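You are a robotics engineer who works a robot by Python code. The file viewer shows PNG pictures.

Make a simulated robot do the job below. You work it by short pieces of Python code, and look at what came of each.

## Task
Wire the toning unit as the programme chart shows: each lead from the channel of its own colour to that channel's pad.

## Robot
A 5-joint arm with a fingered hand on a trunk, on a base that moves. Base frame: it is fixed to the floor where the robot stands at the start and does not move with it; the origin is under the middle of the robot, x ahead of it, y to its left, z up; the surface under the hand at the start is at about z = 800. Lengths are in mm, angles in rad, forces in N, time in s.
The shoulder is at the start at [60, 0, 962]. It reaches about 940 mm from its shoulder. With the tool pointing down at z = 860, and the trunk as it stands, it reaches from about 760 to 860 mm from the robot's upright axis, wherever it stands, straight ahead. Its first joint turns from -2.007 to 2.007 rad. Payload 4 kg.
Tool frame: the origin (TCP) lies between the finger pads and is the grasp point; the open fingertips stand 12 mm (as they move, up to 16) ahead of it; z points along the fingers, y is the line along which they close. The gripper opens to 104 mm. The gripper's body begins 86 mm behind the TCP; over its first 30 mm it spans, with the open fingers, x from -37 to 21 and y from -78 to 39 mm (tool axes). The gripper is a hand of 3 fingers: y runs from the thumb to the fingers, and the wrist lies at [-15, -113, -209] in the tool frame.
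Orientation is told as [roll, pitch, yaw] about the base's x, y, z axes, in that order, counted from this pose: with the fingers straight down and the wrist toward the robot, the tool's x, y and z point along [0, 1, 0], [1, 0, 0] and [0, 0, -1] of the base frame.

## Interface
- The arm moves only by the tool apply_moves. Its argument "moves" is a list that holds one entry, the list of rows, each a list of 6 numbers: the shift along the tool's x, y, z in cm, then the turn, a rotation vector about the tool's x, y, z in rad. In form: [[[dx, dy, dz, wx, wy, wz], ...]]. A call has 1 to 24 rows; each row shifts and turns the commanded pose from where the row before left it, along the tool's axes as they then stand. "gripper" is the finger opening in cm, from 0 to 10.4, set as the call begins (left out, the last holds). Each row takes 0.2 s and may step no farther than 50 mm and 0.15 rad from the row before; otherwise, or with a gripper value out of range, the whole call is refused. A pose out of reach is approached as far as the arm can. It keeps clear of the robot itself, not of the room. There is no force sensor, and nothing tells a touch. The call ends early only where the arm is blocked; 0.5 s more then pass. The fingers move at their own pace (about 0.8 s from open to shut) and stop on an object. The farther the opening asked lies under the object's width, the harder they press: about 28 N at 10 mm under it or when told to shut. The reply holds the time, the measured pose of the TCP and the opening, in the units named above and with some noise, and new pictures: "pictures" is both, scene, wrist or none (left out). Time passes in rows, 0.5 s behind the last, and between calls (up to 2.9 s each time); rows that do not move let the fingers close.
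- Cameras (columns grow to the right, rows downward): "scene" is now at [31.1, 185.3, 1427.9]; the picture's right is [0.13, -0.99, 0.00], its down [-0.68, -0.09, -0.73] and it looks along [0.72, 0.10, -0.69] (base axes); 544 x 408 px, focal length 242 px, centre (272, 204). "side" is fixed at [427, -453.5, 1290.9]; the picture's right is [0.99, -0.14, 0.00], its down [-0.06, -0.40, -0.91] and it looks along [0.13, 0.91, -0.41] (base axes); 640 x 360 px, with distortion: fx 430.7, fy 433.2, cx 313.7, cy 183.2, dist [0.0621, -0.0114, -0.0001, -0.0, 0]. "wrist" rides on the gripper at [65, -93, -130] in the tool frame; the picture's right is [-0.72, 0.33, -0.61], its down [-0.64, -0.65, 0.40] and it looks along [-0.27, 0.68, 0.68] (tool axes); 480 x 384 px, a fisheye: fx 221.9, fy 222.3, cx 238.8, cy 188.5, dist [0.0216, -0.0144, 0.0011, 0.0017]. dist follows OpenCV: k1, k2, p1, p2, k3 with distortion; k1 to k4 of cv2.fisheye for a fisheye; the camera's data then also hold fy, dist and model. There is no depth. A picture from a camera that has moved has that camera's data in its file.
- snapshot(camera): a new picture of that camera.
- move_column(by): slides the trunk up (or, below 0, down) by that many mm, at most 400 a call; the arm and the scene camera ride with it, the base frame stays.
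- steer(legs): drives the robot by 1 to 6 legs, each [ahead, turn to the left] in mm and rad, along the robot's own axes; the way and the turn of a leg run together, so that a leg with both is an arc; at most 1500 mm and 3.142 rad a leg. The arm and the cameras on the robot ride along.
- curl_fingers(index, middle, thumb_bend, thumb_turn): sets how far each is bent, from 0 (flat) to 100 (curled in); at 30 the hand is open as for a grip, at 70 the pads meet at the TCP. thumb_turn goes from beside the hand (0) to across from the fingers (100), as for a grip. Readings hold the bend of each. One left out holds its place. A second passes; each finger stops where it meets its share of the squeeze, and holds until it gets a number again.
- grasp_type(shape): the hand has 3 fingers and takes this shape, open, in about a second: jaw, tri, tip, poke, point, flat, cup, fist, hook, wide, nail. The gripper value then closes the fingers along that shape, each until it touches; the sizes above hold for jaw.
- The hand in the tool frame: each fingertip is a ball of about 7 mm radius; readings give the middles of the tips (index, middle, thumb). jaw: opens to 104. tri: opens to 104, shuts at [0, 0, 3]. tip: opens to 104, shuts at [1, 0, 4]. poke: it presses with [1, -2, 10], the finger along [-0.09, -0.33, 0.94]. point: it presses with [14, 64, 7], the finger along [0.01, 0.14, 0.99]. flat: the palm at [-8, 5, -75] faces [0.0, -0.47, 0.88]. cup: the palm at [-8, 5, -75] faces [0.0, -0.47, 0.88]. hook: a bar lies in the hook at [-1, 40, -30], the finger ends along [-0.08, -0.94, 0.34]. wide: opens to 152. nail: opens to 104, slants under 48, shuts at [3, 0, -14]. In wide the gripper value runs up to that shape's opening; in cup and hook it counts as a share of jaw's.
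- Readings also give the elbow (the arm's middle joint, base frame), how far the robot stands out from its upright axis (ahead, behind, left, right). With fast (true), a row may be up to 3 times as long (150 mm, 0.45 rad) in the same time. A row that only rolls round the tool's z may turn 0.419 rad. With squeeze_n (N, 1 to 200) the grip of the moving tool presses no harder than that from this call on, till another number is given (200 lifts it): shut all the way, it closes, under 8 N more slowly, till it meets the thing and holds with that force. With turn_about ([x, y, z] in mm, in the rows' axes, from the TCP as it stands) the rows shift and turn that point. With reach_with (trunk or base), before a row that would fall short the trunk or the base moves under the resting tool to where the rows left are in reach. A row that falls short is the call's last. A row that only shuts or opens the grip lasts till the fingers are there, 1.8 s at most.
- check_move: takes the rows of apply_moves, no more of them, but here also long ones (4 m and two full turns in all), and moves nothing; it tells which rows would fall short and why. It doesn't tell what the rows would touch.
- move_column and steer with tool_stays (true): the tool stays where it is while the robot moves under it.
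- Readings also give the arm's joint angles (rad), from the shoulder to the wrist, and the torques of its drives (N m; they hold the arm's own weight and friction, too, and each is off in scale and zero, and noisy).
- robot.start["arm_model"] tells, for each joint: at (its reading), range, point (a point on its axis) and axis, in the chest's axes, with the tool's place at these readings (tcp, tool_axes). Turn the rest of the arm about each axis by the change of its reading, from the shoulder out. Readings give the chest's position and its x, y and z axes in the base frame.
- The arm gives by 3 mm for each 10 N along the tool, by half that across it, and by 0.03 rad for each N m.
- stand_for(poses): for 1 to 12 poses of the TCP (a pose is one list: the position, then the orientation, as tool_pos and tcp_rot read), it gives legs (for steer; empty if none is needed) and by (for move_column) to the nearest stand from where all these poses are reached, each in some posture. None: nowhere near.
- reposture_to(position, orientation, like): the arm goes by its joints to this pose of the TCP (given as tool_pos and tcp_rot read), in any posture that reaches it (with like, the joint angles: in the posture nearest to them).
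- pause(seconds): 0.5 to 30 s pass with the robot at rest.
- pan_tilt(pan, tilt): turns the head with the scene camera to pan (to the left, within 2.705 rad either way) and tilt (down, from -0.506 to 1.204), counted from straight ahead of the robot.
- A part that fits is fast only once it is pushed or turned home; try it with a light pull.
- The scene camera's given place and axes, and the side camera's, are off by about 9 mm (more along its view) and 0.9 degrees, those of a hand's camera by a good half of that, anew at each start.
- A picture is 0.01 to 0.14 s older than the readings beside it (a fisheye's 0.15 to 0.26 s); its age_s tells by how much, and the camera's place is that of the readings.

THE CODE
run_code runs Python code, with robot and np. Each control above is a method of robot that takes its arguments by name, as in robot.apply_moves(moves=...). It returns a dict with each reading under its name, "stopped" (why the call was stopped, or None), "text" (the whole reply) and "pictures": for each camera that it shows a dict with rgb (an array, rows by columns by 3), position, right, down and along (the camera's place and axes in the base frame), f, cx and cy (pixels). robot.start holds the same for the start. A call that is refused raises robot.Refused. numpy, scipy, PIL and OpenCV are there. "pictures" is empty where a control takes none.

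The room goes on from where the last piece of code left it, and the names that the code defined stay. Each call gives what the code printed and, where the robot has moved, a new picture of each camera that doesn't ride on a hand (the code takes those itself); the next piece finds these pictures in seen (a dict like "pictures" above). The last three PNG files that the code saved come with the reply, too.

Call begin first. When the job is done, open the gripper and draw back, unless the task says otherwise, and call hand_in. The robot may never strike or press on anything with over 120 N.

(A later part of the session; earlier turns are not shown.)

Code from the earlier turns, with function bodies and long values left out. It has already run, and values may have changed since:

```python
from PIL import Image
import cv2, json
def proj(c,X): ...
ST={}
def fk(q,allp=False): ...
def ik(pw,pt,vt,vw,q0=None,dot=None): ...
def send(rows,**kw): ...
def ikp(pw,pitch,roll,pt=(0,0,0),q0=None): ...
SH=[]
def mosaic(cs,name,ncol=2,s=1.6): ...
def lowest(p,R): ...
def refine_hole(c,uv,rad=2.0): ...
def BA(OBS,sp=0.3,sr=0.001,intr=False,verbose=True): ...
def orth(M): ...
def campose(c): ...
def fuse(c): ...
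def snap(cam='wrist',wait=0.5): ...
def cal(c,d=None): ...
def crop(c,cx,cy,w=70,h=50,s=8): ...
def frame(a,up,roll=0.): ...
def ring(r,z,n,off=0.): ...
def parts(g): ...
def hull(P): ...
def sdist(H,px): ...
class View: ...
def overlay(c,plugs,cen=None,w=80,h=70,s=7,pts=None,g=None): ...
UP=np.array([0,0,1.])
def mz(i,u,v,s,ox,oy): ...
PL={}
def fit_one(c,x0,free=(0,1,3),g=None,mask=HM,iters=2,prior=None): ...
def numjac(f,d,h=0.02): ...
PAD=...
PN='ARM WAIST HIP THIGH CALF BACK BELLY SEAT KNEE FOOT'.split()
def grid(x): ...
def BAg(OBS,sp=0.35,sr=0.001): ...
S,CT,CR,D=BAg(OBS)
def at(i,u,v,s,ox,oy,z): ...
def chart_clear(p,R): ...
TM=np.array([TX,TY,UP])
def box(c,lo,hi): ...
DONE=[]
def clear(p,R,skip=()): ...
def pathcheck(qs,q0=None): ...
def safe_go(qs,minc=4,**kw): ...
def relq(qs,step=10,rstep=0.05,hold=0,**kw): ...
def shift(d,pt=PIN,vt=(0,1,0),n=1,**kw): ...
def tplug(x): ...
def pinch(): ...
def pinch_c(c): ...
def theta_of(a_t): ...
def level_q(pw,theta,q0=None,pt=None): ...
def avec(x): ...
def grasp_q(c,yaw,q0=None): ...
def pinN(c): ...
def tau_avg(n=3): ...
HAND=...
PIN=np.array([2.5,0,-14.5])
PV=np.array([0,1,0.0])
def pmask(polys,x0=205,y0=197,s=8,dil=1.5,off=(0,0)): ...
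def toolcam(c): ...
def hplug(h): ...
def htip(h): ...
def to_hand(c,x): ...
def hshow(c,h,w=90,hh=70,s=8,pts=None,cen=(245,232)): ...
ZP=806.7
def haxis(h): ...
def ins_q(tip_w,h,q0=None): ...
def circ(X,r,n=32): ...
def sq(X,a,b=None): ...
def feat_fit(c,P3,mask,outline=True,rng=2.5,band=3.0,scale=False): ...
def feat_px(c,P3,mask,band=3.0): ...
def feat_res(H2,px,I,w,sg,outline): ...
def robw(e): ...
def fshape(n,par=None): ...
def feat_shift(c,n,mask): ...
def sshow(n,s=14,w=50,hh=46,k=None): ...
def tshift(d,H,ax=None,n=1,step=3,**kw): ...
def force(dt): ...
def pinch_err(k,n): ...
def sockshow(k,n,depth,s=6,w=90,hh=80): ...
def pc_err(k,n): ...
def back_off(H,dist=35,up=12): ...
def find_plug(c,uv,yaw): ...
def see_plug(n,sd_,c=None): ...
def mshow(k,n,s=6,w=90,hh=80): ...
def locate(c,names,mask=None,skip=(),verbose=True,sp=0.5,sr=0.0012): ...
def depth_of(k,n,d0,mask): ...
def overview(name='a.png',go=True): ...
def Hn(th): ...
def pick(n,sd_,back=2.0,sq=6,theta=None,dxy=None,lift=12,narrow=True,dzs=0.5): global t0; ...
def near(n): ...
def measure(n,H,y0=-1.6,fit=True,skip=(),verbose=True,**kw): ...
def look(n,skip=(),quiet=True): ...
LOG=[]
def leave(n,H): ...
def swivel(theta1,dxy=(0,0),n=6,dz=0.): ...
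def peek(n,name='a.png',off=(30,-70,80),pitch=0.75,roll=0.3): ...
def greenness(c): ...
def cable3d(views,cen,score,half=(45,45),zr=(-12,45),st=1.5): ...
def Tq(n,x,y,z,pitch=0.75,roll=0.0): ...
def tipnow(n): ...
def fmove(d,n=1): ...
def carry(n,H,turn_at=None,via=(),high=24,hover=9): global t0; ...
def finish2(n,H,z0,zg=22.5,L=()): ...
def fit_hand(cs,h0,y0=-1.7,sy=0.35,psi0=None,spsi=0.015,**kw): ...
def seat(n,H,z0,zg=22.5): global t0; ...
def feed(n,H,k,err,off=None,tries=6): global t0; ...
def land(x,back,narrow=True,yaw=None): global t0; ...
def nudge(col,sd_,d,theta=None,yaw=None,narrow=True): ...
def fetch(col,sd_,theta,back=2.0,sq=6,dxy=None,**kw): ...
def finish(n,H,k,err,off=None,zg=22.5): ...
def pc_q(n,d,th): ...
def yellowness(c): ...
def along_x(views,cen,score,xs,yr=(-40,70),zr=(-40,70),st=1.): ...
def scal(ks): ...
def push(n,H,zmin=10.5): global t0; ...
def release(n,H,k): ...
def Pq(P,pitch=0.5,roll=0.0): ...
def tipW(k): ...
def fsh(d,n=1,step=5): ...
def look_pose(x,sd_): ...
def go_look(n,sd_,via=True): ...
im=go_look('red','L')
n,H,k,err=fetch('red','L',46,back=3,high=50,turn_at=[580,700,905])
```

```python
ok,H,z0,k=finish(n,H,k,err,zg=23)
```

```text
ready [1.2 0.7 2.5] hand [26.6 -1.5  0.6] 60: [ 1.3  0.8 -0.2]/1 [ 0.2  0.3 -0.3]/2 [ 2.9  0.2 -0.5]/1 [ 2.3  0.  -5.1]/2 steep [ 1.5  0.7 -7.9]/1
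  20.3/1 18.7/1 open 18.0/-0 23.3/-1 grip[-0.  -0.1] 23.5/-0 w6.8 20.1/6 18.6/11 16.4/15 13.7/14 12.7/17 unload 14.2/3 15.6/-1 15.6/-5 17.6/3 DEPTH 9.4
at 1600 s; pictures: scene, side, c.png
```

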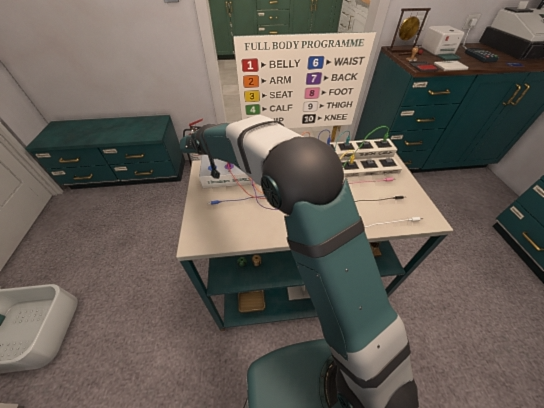

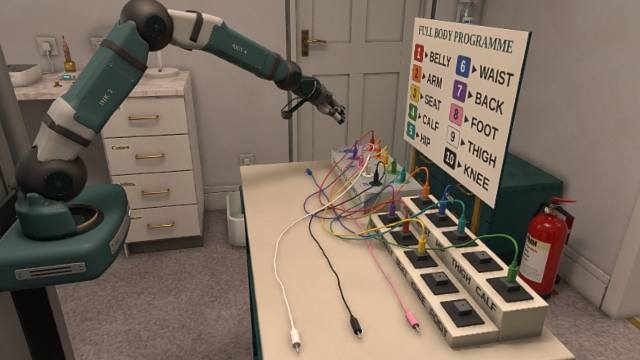

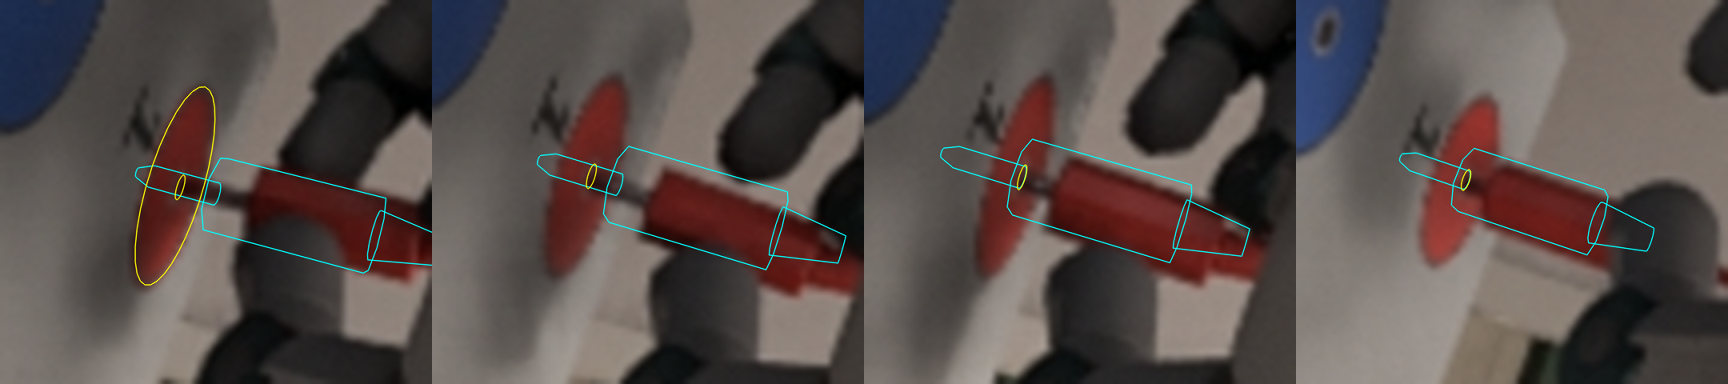

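```python
DONE.remove('red');H=Hn(50)
q=pc_q(n,[0,0,24],50);u=fk(q)[1][:,2].copy();u[2]=0;u/=np.linalg.norm(u)
safe_go([pc_q(n,-u*45+UP*55,50),pc_q(n,-u*28+UP*33,50)],step=12,minc=1);t0=tau_avg(2);LOG.clear()
k1=look(n,quiet=False);e=k1['pc'];tshift(-u*10+UP*27-e,H,n=3,step=5);k2=look(n,quiet=False)
e=k2['pc'];tshift(UP*23.5-e,H,n=2,step=4);k=look(n,quiet=False)
mosaic([sockshow(k_,n,8,s=5,w=120,hh=110) for k_ in(k1,k2,k)],'a.png',3,1)
```

```text
pinch [-25.4   9.6  32.4] w 22.5 F [-0.2 -0.2  0.2]
  pinch [-8.9  2.7 26.5] w 22.5 F [ 1.8  1.  -1.3]
  pinch [-1.2  0.1 24.5] w 22.5 F [ 1.1  0.8 -0.8]
at 1607 s; pictures: scene, side, a.png
```

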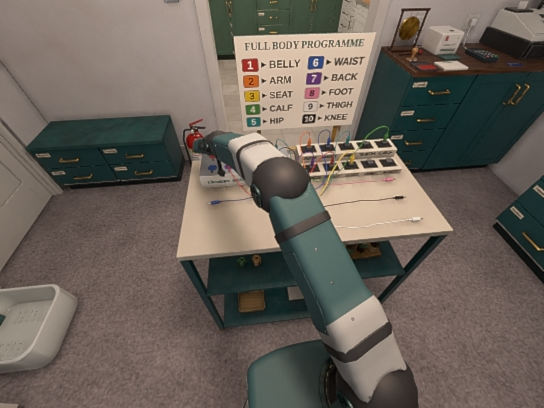

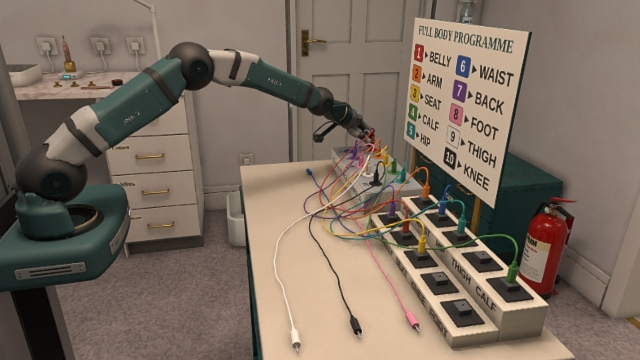

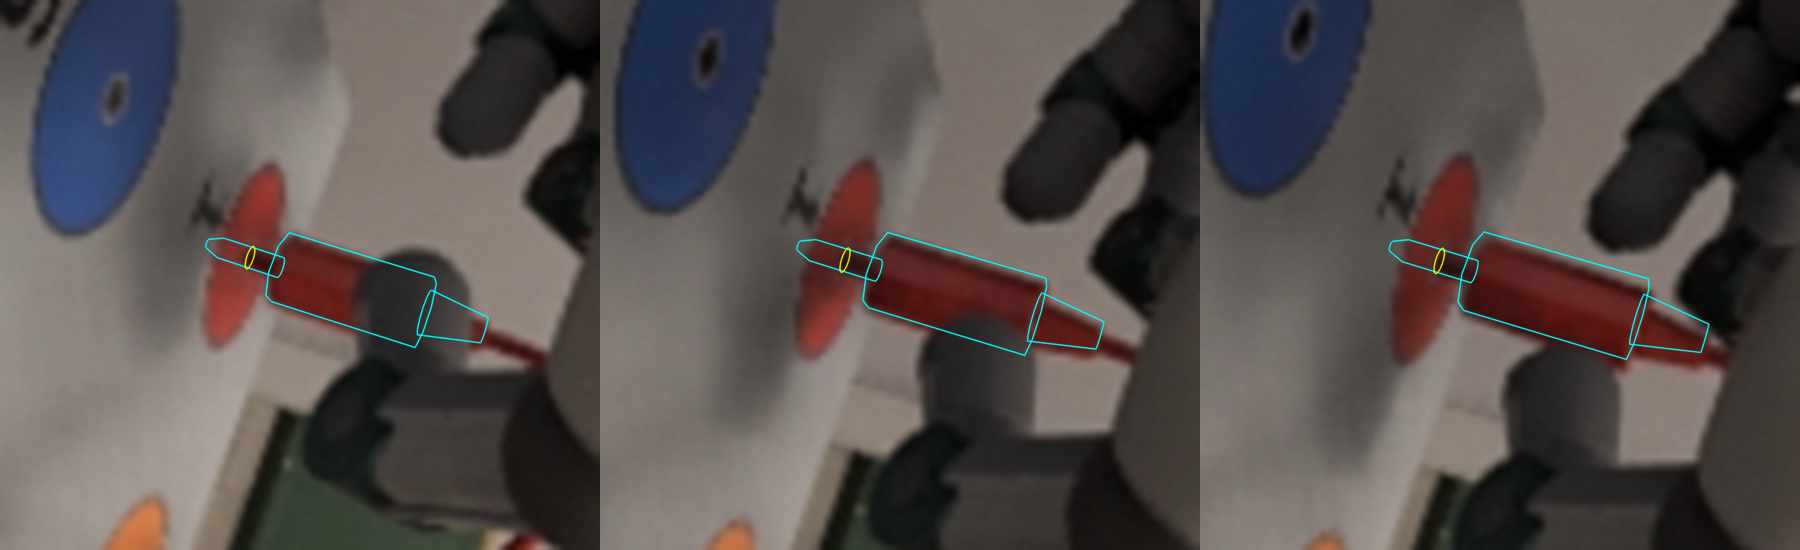

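```python
e=k['pc'];tshift([-e[0],-e[1]-0.3,23.2-e[2]],H);t0=tau_avg(3);LOG.clear()
k=push(n,H)
mosaic([sockshow(k,n,13.6,s=5,w=120,hh=110),crop(k,*proj(cal(k),S[n]+UP*15)[0],100,92,6)[0]],'a.png',3,1)
```

```text
23.8/2 w4.2 22.4/10 20.8/16 14.3/13 14.4/18
at 1617 s; pictures: scene, side, a.png
```

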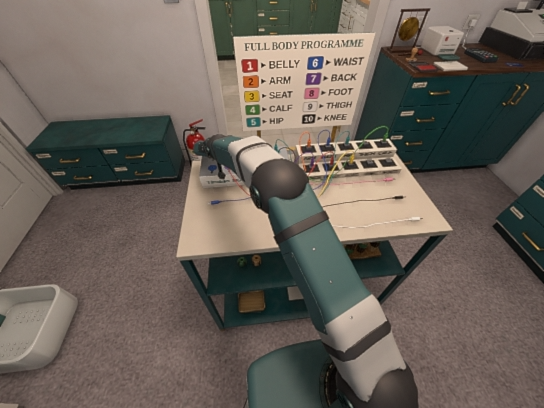

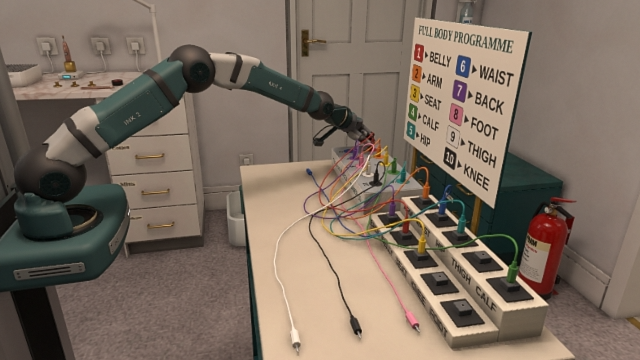

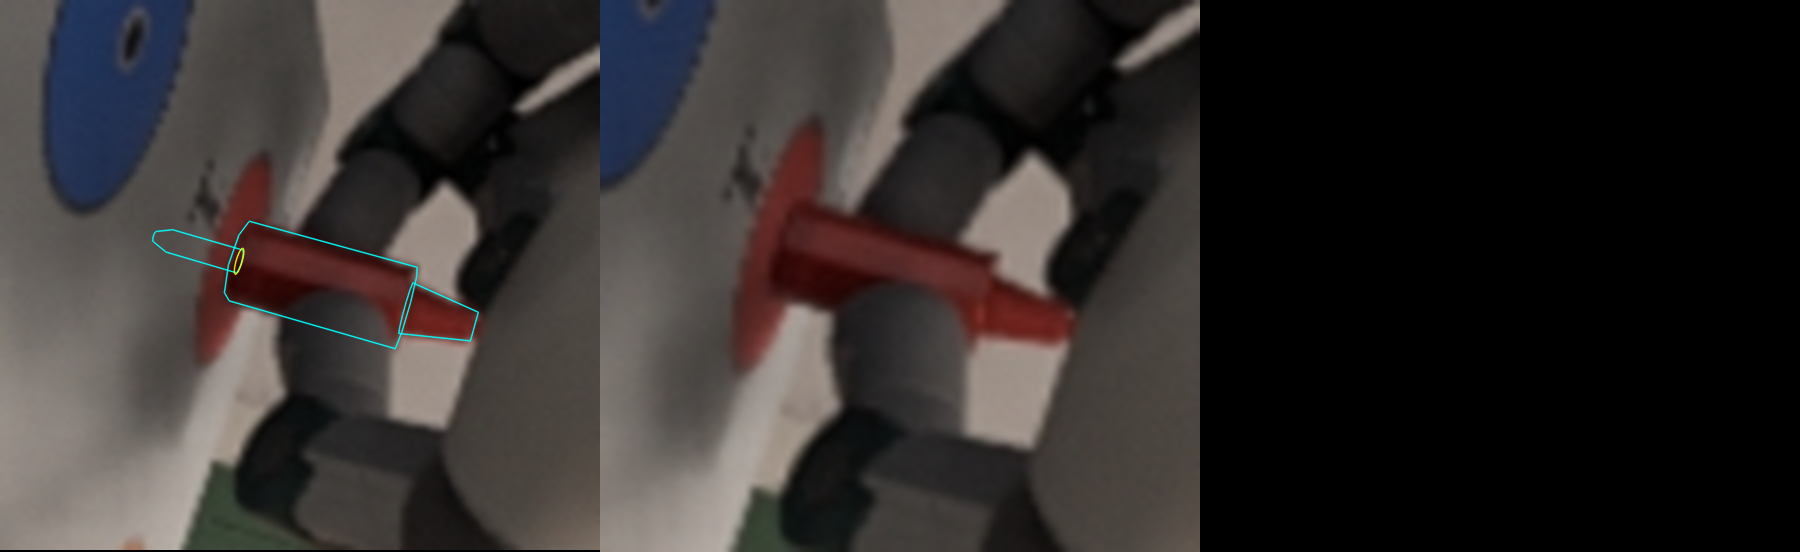

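```python
def release(n,H,k):
    LOG.clear();tshift([0,0,k['F'][2]*0.6],H,n=2);k=look(n)
    for i in range(6):
        if k['F'][2]<-2.0: break
        tshift([0.1*k['F'][0],0.1*k['F'][1],min(5,max(1.5,(k['F'][2]+3)*0.6))],H);k=look(n)
    tshift([0,0,-2],H)
    send([[0.]*6]*3,gripper=2.2,squeeze_n=6);k=look(n);L=[sockshow(k,n,13.6)];print(*LOG);DONE.append(n)
    if H[3]>0: back_off(H,6,16);back_off(H,26,12)
    else: back_off(H,30,12)
    k=look(n);L.append(sockshow(k,n,13.6))
    p=ST['p']+ST['R']@PIN;tshift([-60,0,max(50,950-p[2])],H,n=4,step=20)
    k=snap();L.append(cv2.resize(k['rgb'],(600,480)))
    mosaic(L,'c.png',3,1);return k
k=release(n,H,k)
im=go_look('blue','L')
mosaic([im,cv2.resize(SH[-1]['rgb'],(660,528))],'a.png',2,1)
```

```text
15.4/2 16.5/-3 16.5/1
blue L plug [571.95  719.487 806.7     1.702] moved [-0.57 -0.18 -0.06] [ 7.8 16.1]
at 1633 s; pictures: scene, side, c.png, a.png
```

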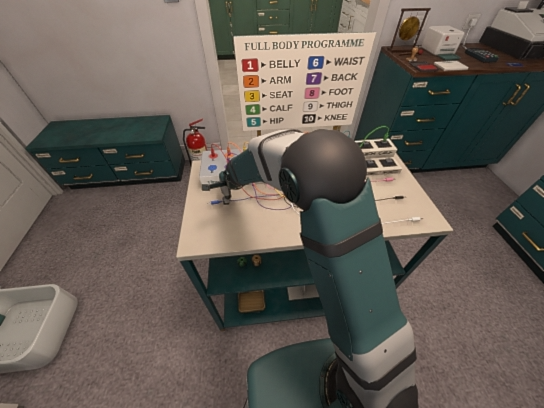

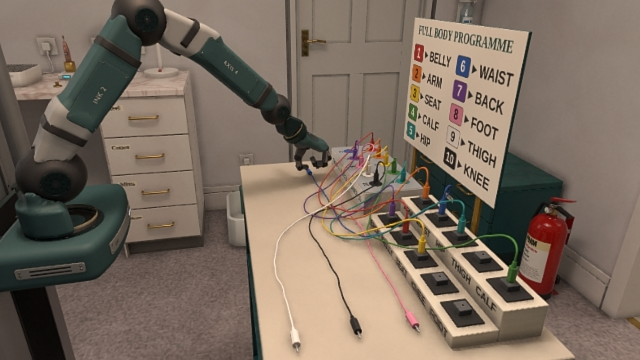

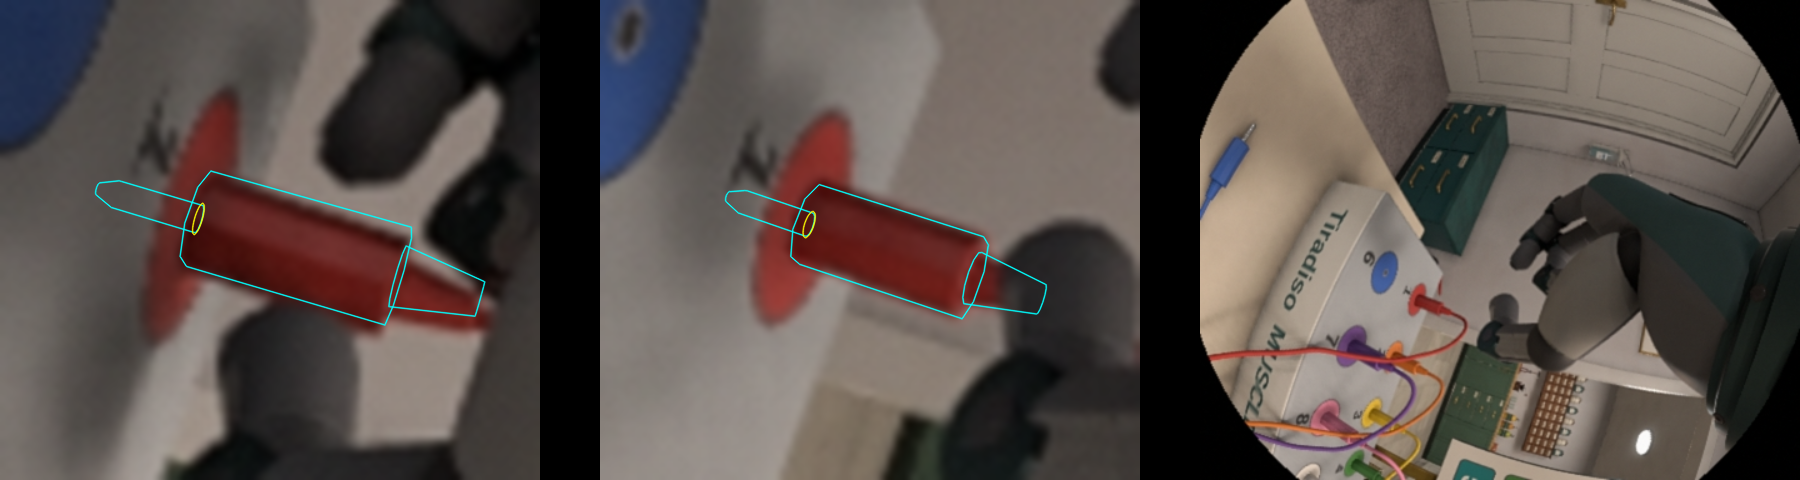

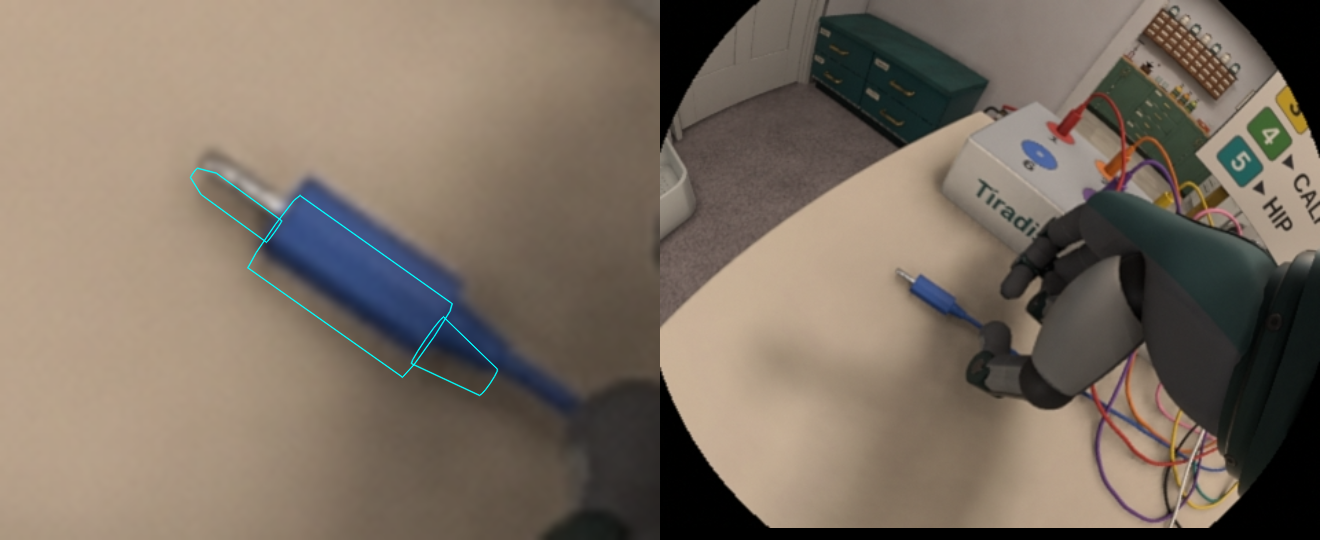

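```python
PL['blue','L']['x'][[0,1,3]]=575.3,720.5,1.72
im=see_plug('blue','L',SH[-1]);im2=see_plug('blue','L')
mosaic([im,im2],'a.png',2,1)
```

```text
blue L plug [575.391 720.3   806.7     1.727] moved [ 0.09 -0.2   0.01] [ 4.2 11.4]
blue L plug [575.318 720.353 806.7     1.724] moved [-0.07  0.05 -0.  ] [ 4.4 12.2]
at 1633 s; pictures: scene, side, a.png
```

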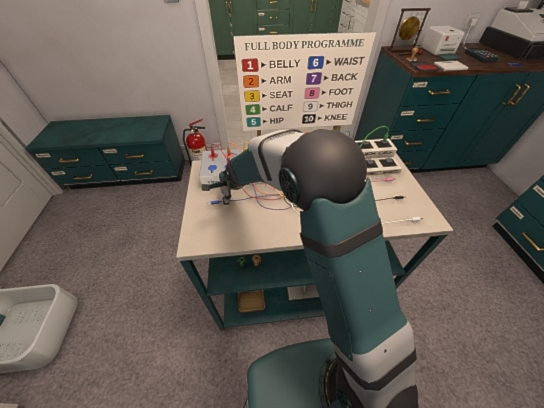

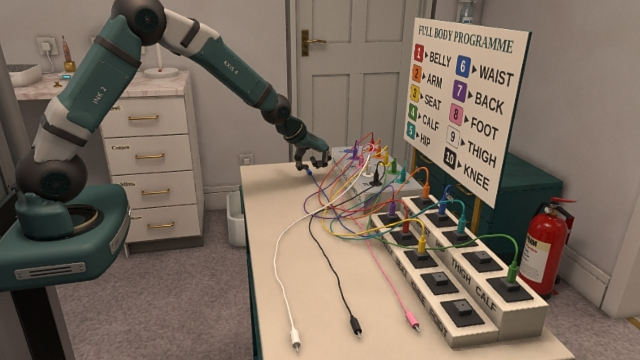

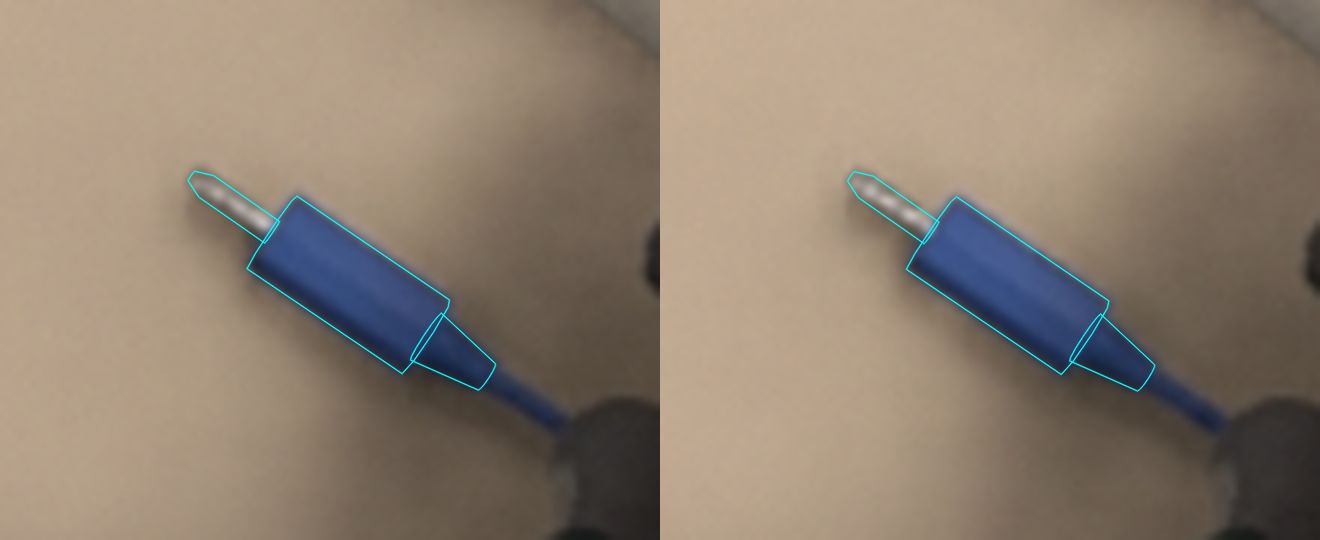

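```python
n,H,k,err=fetch('blue','L',46,back=3,high=35,turn_at=[575,705,900])
```

```text
blue L plug [575.701 720.64  806.7     1.726] moved [0.38 0.29 0.  ] [ 4.2 12.3]
theta 74.2 [ -0.2  -0.2 814.1] [ -0.1  -0.6 808.9] 0.0 [  0.3  -0.2 808.2] 1.9 closed [  0.4  -0.2 807.7] 9.4 [0.3 0.7 2. ]
swivel 74.0 -> 46
  lifted w 7.2
  hand [  4.   -1.7 -12.6] [54. -1. -2.] [25.5 -1.9  2.8] [ 5.4 16. ]
  turned [  5.   -1.7 -12.5] [65.  0. -2.] [29.  -1.5 -1.2] [ 5.6 10.2] w 7.2
  clear (12.8, 'plug_purple')
no features
  tip [0.2 0.3 8.9] ax [-0.06 -0.02] hand [29.6 -2.  -2.4] 68.0 sd 0.5 pz 38.2 Fz -0.0
at 1665 s; pictures: scene, side, a.png, b.png
```

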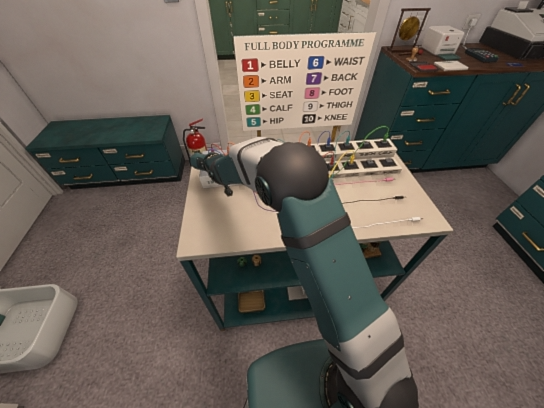

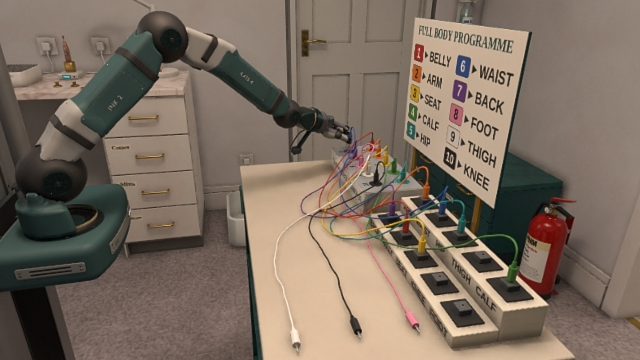

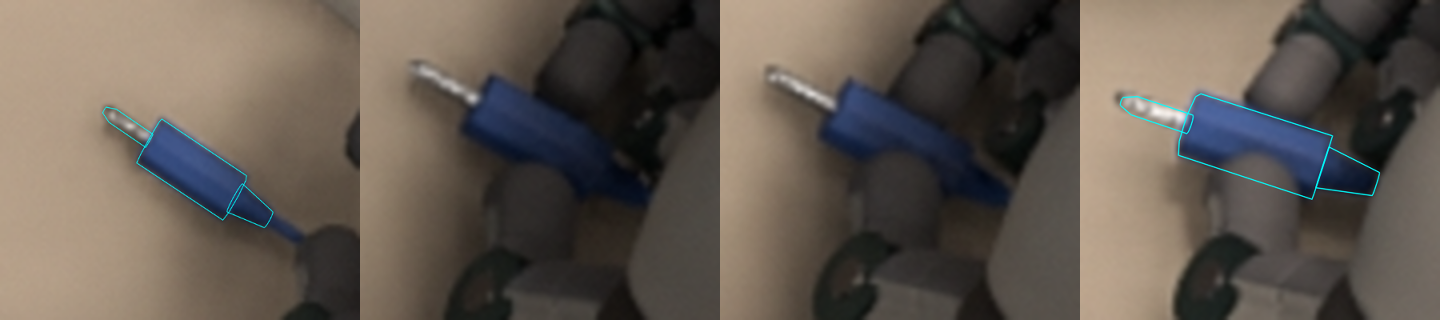

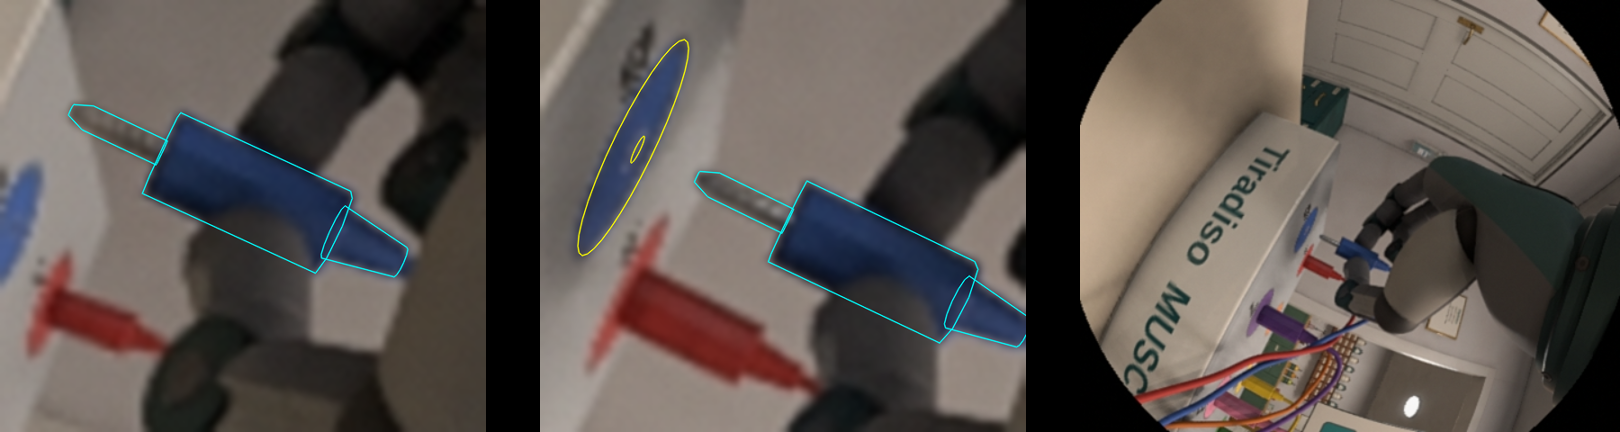

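```python
print(k['d'])
c=cal(k,k['d']);mosaic([overlay(c,[],cen=proj(c,S[n])[0],w=60,h=60,s=10,pts=[]),overlay(c,[],cen=proj(c,S[n])[0],w=60,h=60,s=10,pts=[circ(S[n],2),circ(S[n],17)])],'a.png',2,1)
```

```text
[0. 0. 0. 0. 0. 0.]
at 1665 s; pictures: a.png
```

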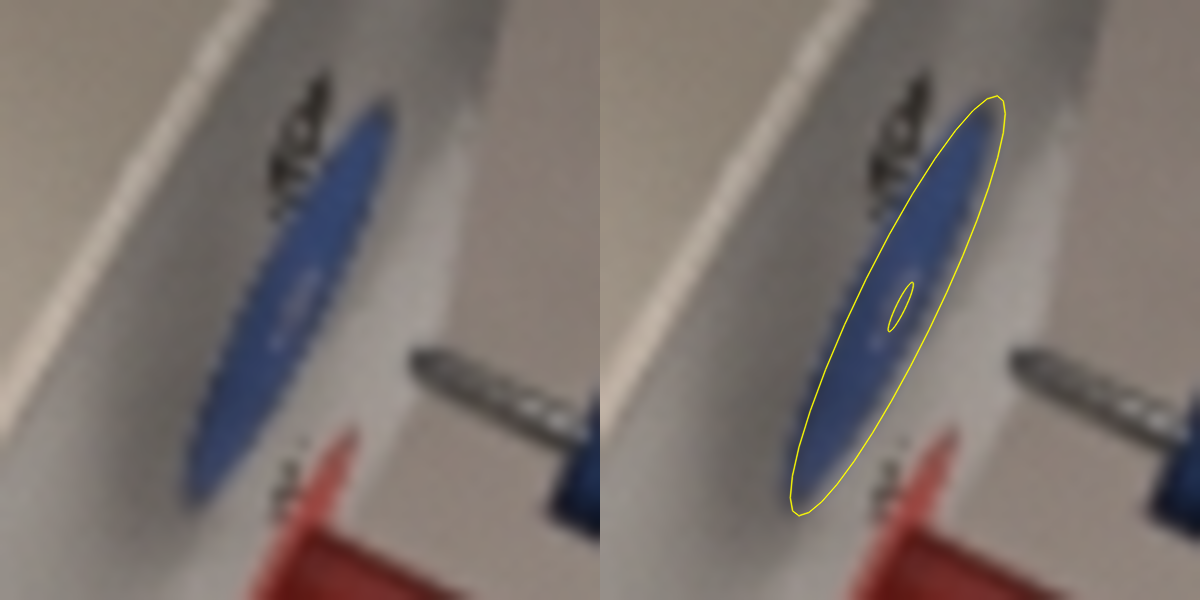

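```python
ds=np.array([c_['d'] for c_ in SH[-140:] if 'd' in c_ and np.any(c_['d'])]);print(ds.mean(0).round(3),ds.std(0).round(3))
_loc=locate
def locate(c,names,**kw):
    import io,contextlib
    with contextlib.redirect_stdout(io.StringIO()): d,sd=_loc(c,names,**kw)
    return (d if np.any(d) else D0.copy()),sd
D0=ds.mean(0)
print(clear(*fk(ins_q(S[n]+[0,0,-6],H))))
ok,H,z0,k,L=feed(n,H,k,err,off=np.array([0.5,0.3]))
mosaic(L+[sockshow(k,n,6)],'a.png',3,1)
```

```text
[-0.114  0.442  0.216  0.    -0.    -0.   ] [0.204 0.353 0.437 0.    0.    0.   ]
(12.2, 'plug_purple')
  ready [0.1 0.6 2.1] hand [29.7 -2.  -2.4] 68: [ 1.   0.4 -0.2]/0 [ 1.7  1.  -2.4]/0 steep [ 1.8  0.7 -3.5]/-1 [ 1.5  0.4 -3.7]/1 [ 1.3  0.1 -4.7]/2 [ 1.6  0.3 -6.8]/2
at 1676 s; pictures: scene, side, a.png
```

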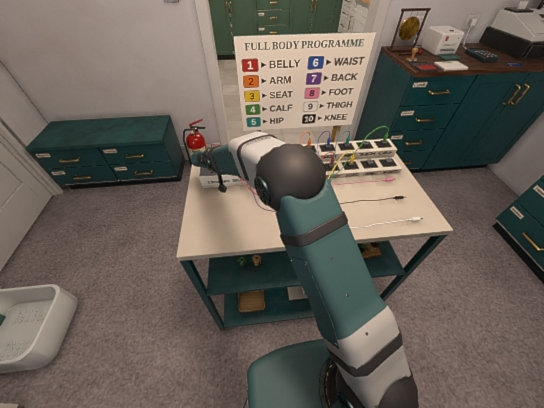

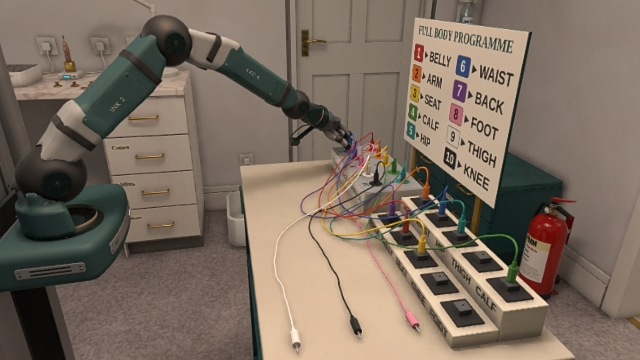

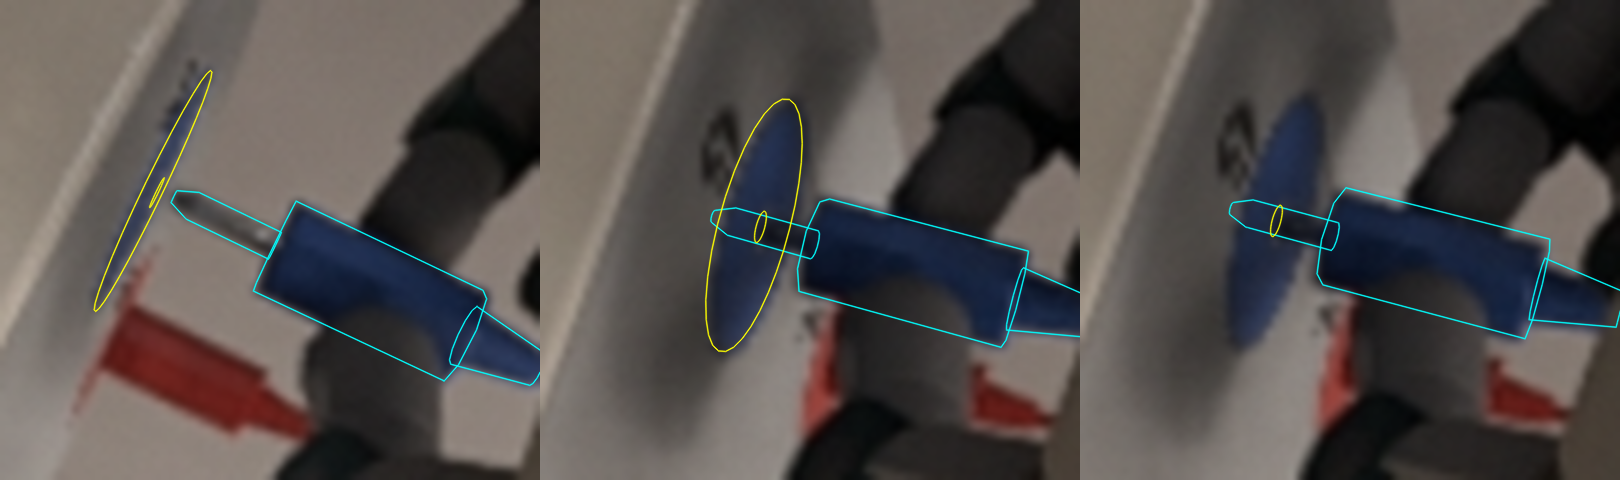

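```python
k=finish2(n,H,z0,23,L)
```

```text
20.4/2 open 21.5/-1 23.2/-1 grip[ 0.9 -0.2] 22.5/1 w6.2 19.5/9 15.8/9 14.2/13 14.0/17 unload 15.0/3 16.9/-3 17.1/2 DEPTH 13.3
at 1699 s; pictures: scene, side, c.png
```

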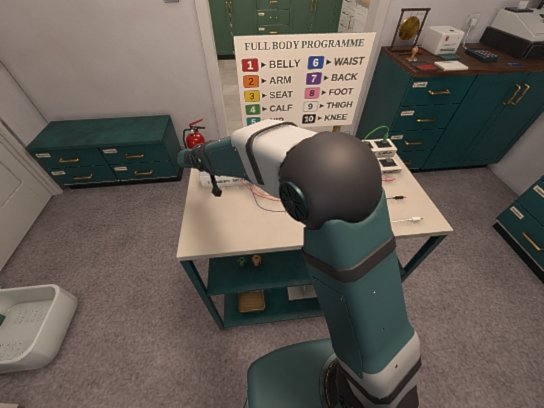

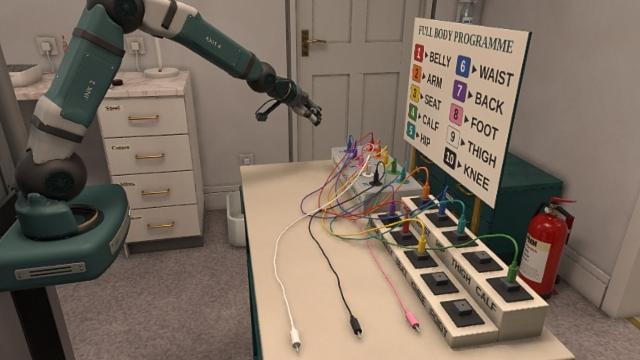

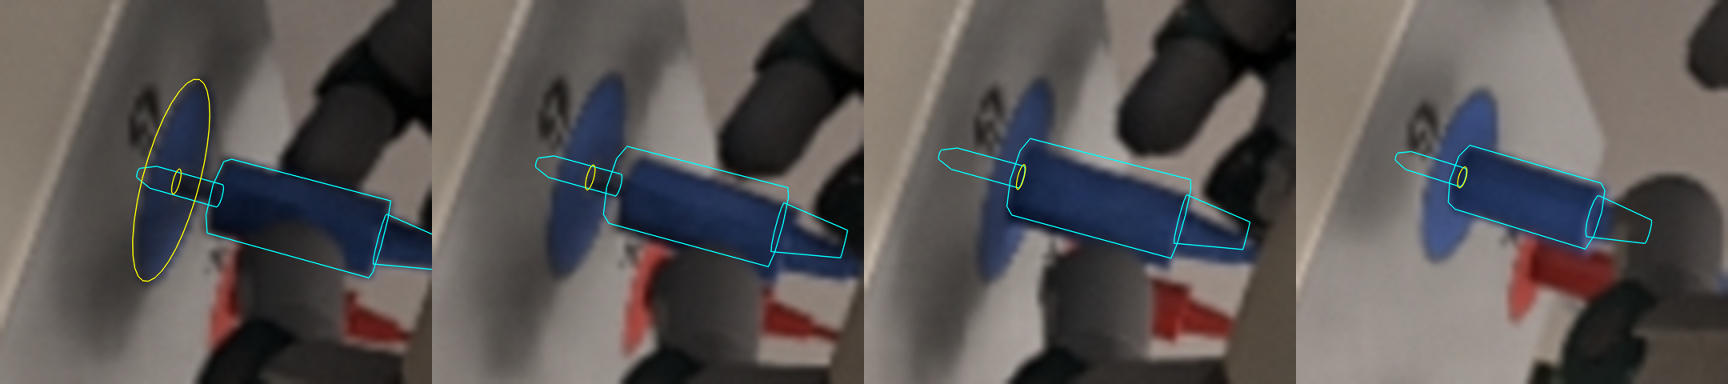

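```python
safe_go([ikp(np.array([560,700,1010.]),0.8,-0.5)[0],ikp(np.array([560,420,1030.]),0.8,0.0)[0],ikp(np.array([600,160,1000.]),0.75,0.3)[0]],minc=10)
k=snap();a=cv2.resize(k['rgb'],(960,768));Image.fromarray(a).save('b.png')
print({kk:v['x'].round(2) for kk,v in PL.items() if kk[1]=='R' and PAD[kk[0]] not in DONE})
k2=peek('THIGH')
print({m:S[m].round(1) for m in PN})
```

```text
{('pink', 'R'): array([664.12,  74.63, 807.2 ,  -1.5 ,   0.  ,   0.  ]), ('black', 'R'): array([566.98,  69.32, 807.2 ,  -1.5 ,   0.  ,   0.  ]), ('white', 'R'): array([469. ,  62. , 807.2,  -1.5,   0. ,   0. ])}
{'ARM': array([788.4, 370.3, 877.3]), 'WAIST': array([793.2, 294.5, 877.3]), 'HIP': array([798. , 218.7, 877.3]), 'THIGH': array([802.8, 142.9, 877.3]), 'CALF': array([807.6,  67.1, 877.3]), 'BACK': array([713.4, 365.6, 842.3]), 'BELLY': array([718.2, 289.8, 842.3]), 'SEAT': array([723.1, 214. , 842.3]), 'KNEE': array([727.9, 138.2, 842.3]), 'FOOT': array([732.7,  62.3, 842.3])}
at 1710 s; pictures: scene, side, b.png, a.png
```

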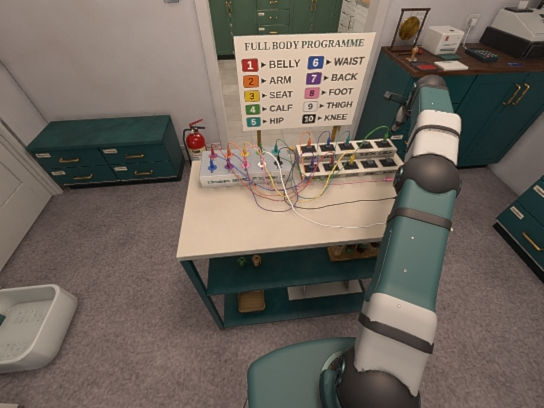

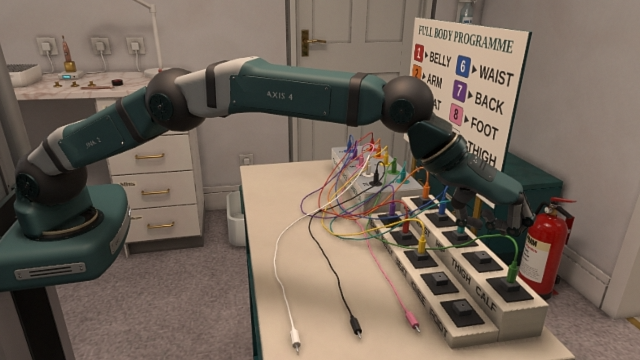

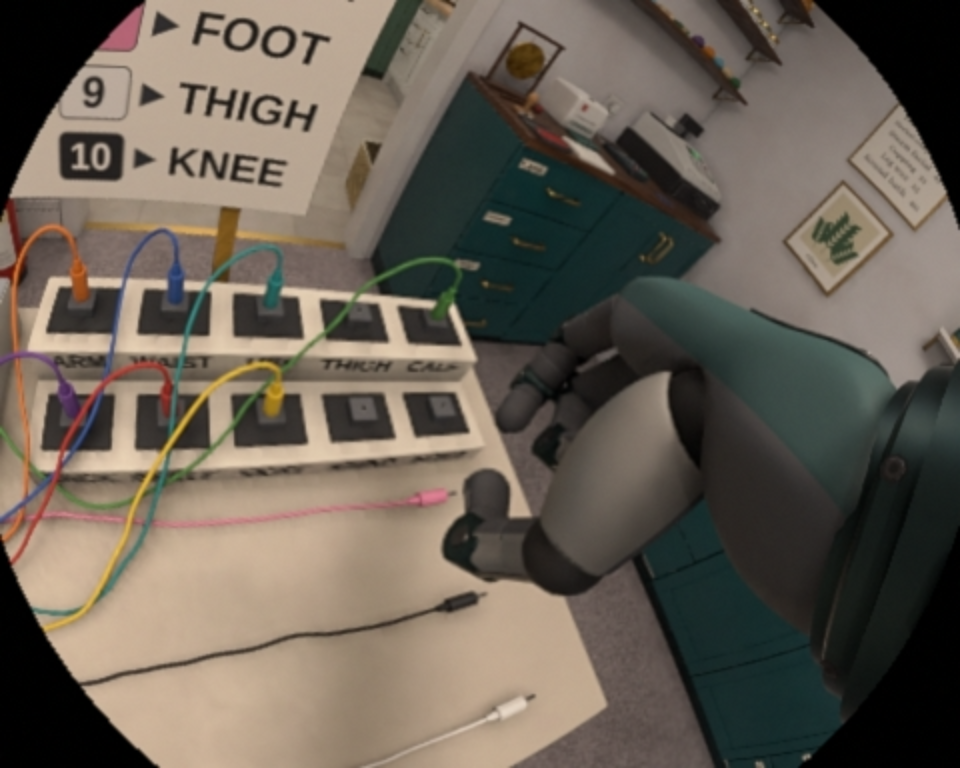

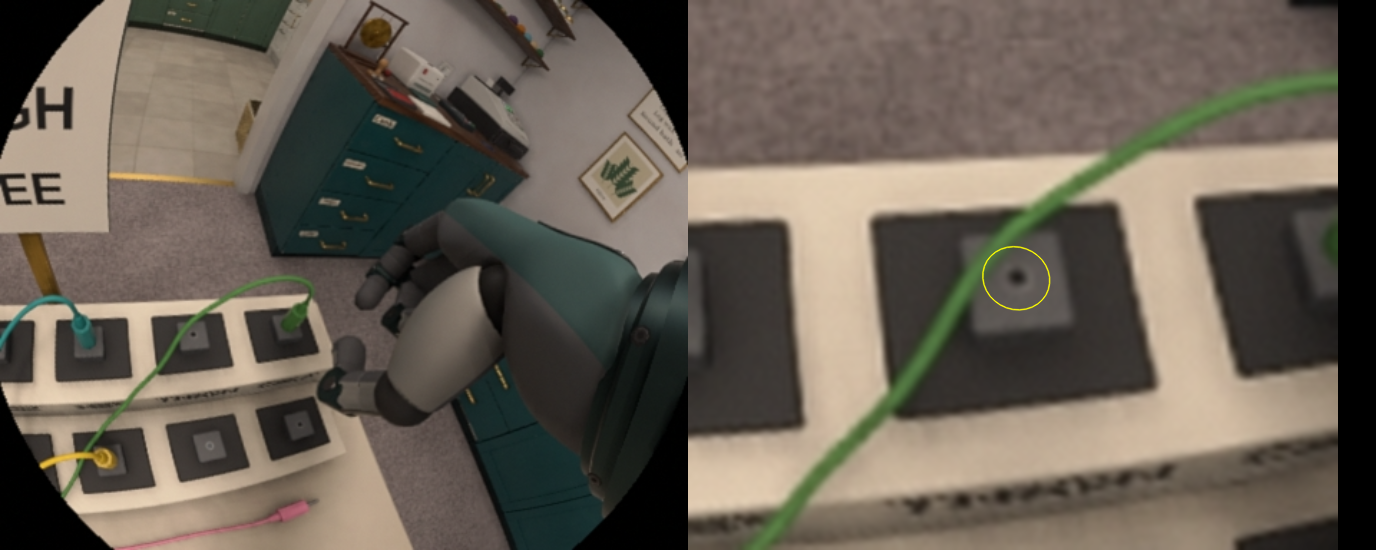

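```python
ks=scal(snap('side'))
print(cable3d([cal(k),cal(k2),ks],S['THIGH'],greenness,half=(60,60),zr=(-20,70),st=1))
for th in(-60,-70):
    h=Hn(th);q=ins_q(S['THIGH']+[0,0,0],h);p,R=fk(q);print(th,clear(p,R));print(((p+HAND[:14,:3]@R.T-S['THIGH'])@TM.T).round(0).T, ((p+R@HAND[-1,:3]-S['THIGH'])@TM.T).round(0))
for c_ in('white','black','pink'):
    PL[c_,'R']['x'][2]=ZP
ims=[overlay(cal(k),[tplug(PL[c_,'R']['x'])],w=80,h=70,s=7) for c_ in('white','black','pink')];mosaic(ims,'a.png',3,1)
```

```text
[[-60.     6.    60.     0.32]
 [-45.     8.    56.     0.3 ]
 [-30.     7.    50.     0.28]
 [-15.     2.    45.     0.29]
 [  0.    -3.    35.     0.25]
 [ 15.   -12.    15.     0.19]
 [ 30.   -24.     0.     0.19]
 [ 45.   -31.   -11.     0.04]
 [ 60.   -44.   -20.     0.14]]
-60 (6.7, 'plug_CALF')
[[  4.  -8.   5.  -8. -25. -42. -14. -27. -43. -31. -53. -20. -46. -70.]
 [-19.  15. -35. -57. -53. -49. -34.  -8. -10. -46. -53.  34.  28.   6.]
 [ 28.  28.  31.  45.  55.  64.  23.  29.  39.  33.  45.  31.  45.  61.]] [-100.   73.  149.]
-70 (6.6, 'plug_CALF')
[[  3.  -7.   3. -13. -31. -49. -14. -27. -45. -33. -57. -19. -48. -74.]
 [-19.  15. -35. -57. -53. -49. -33.  -7.  -8. -44. -51.  35.  29.   8.]
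 [ 28.  28.  31.  41.  48.  55.  20.  25.  32.  26.  33.  30.  38.  50.]] [-116.   72.  135.]
at 1710 s; pictures: scene, side, a.png
```

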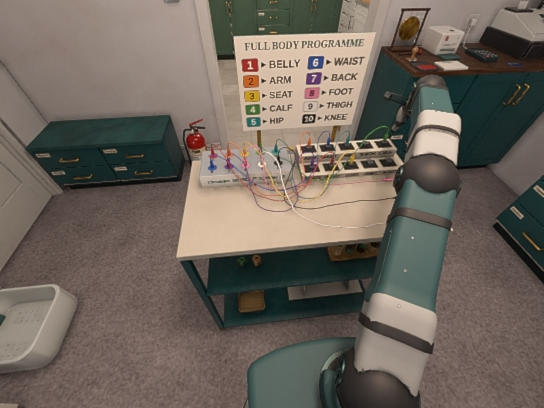

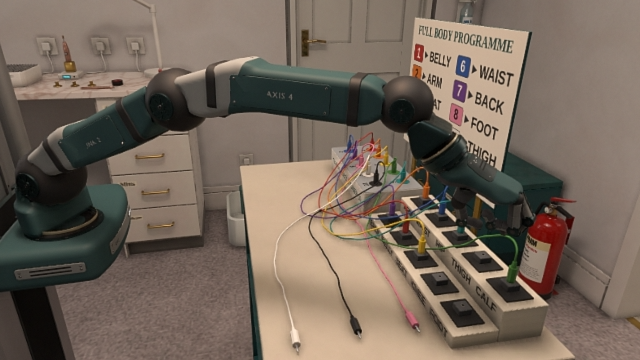

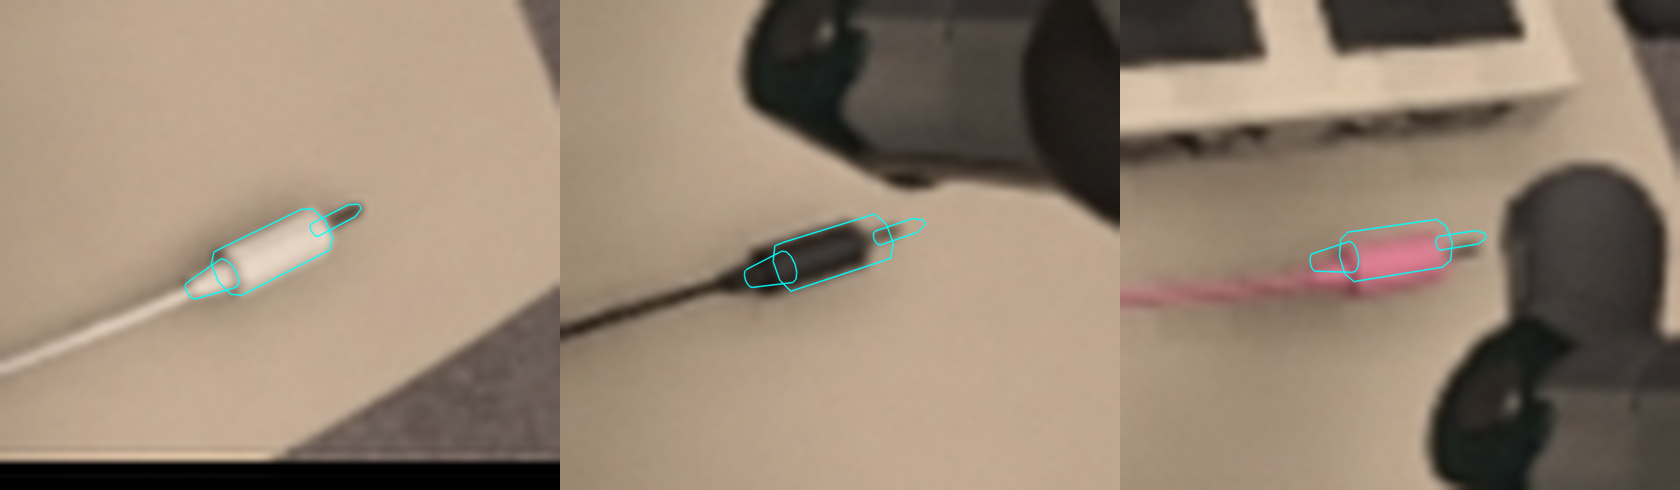

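```python
safe_go([ikp(np.array([640,100,990.]),0.75,0.3)[0]],minc=10)
xw=PL['white','R']['x'].copy()
im=go_look('white','R');k=SH[-1]
mosaic([im,overlay(cal(k),[tplug(xw)],w=110,h=90,s=6),cv2.resize(k['rgb'],(660,528))],'a.png',3,0.9)
```

```text
white R plug [470.415  61.145 806.7    -1.542] moved [ 1.42 -0.86 -0.04] [3.8 8.1]
at 1716 s; pictures: scene, side, a.png
```

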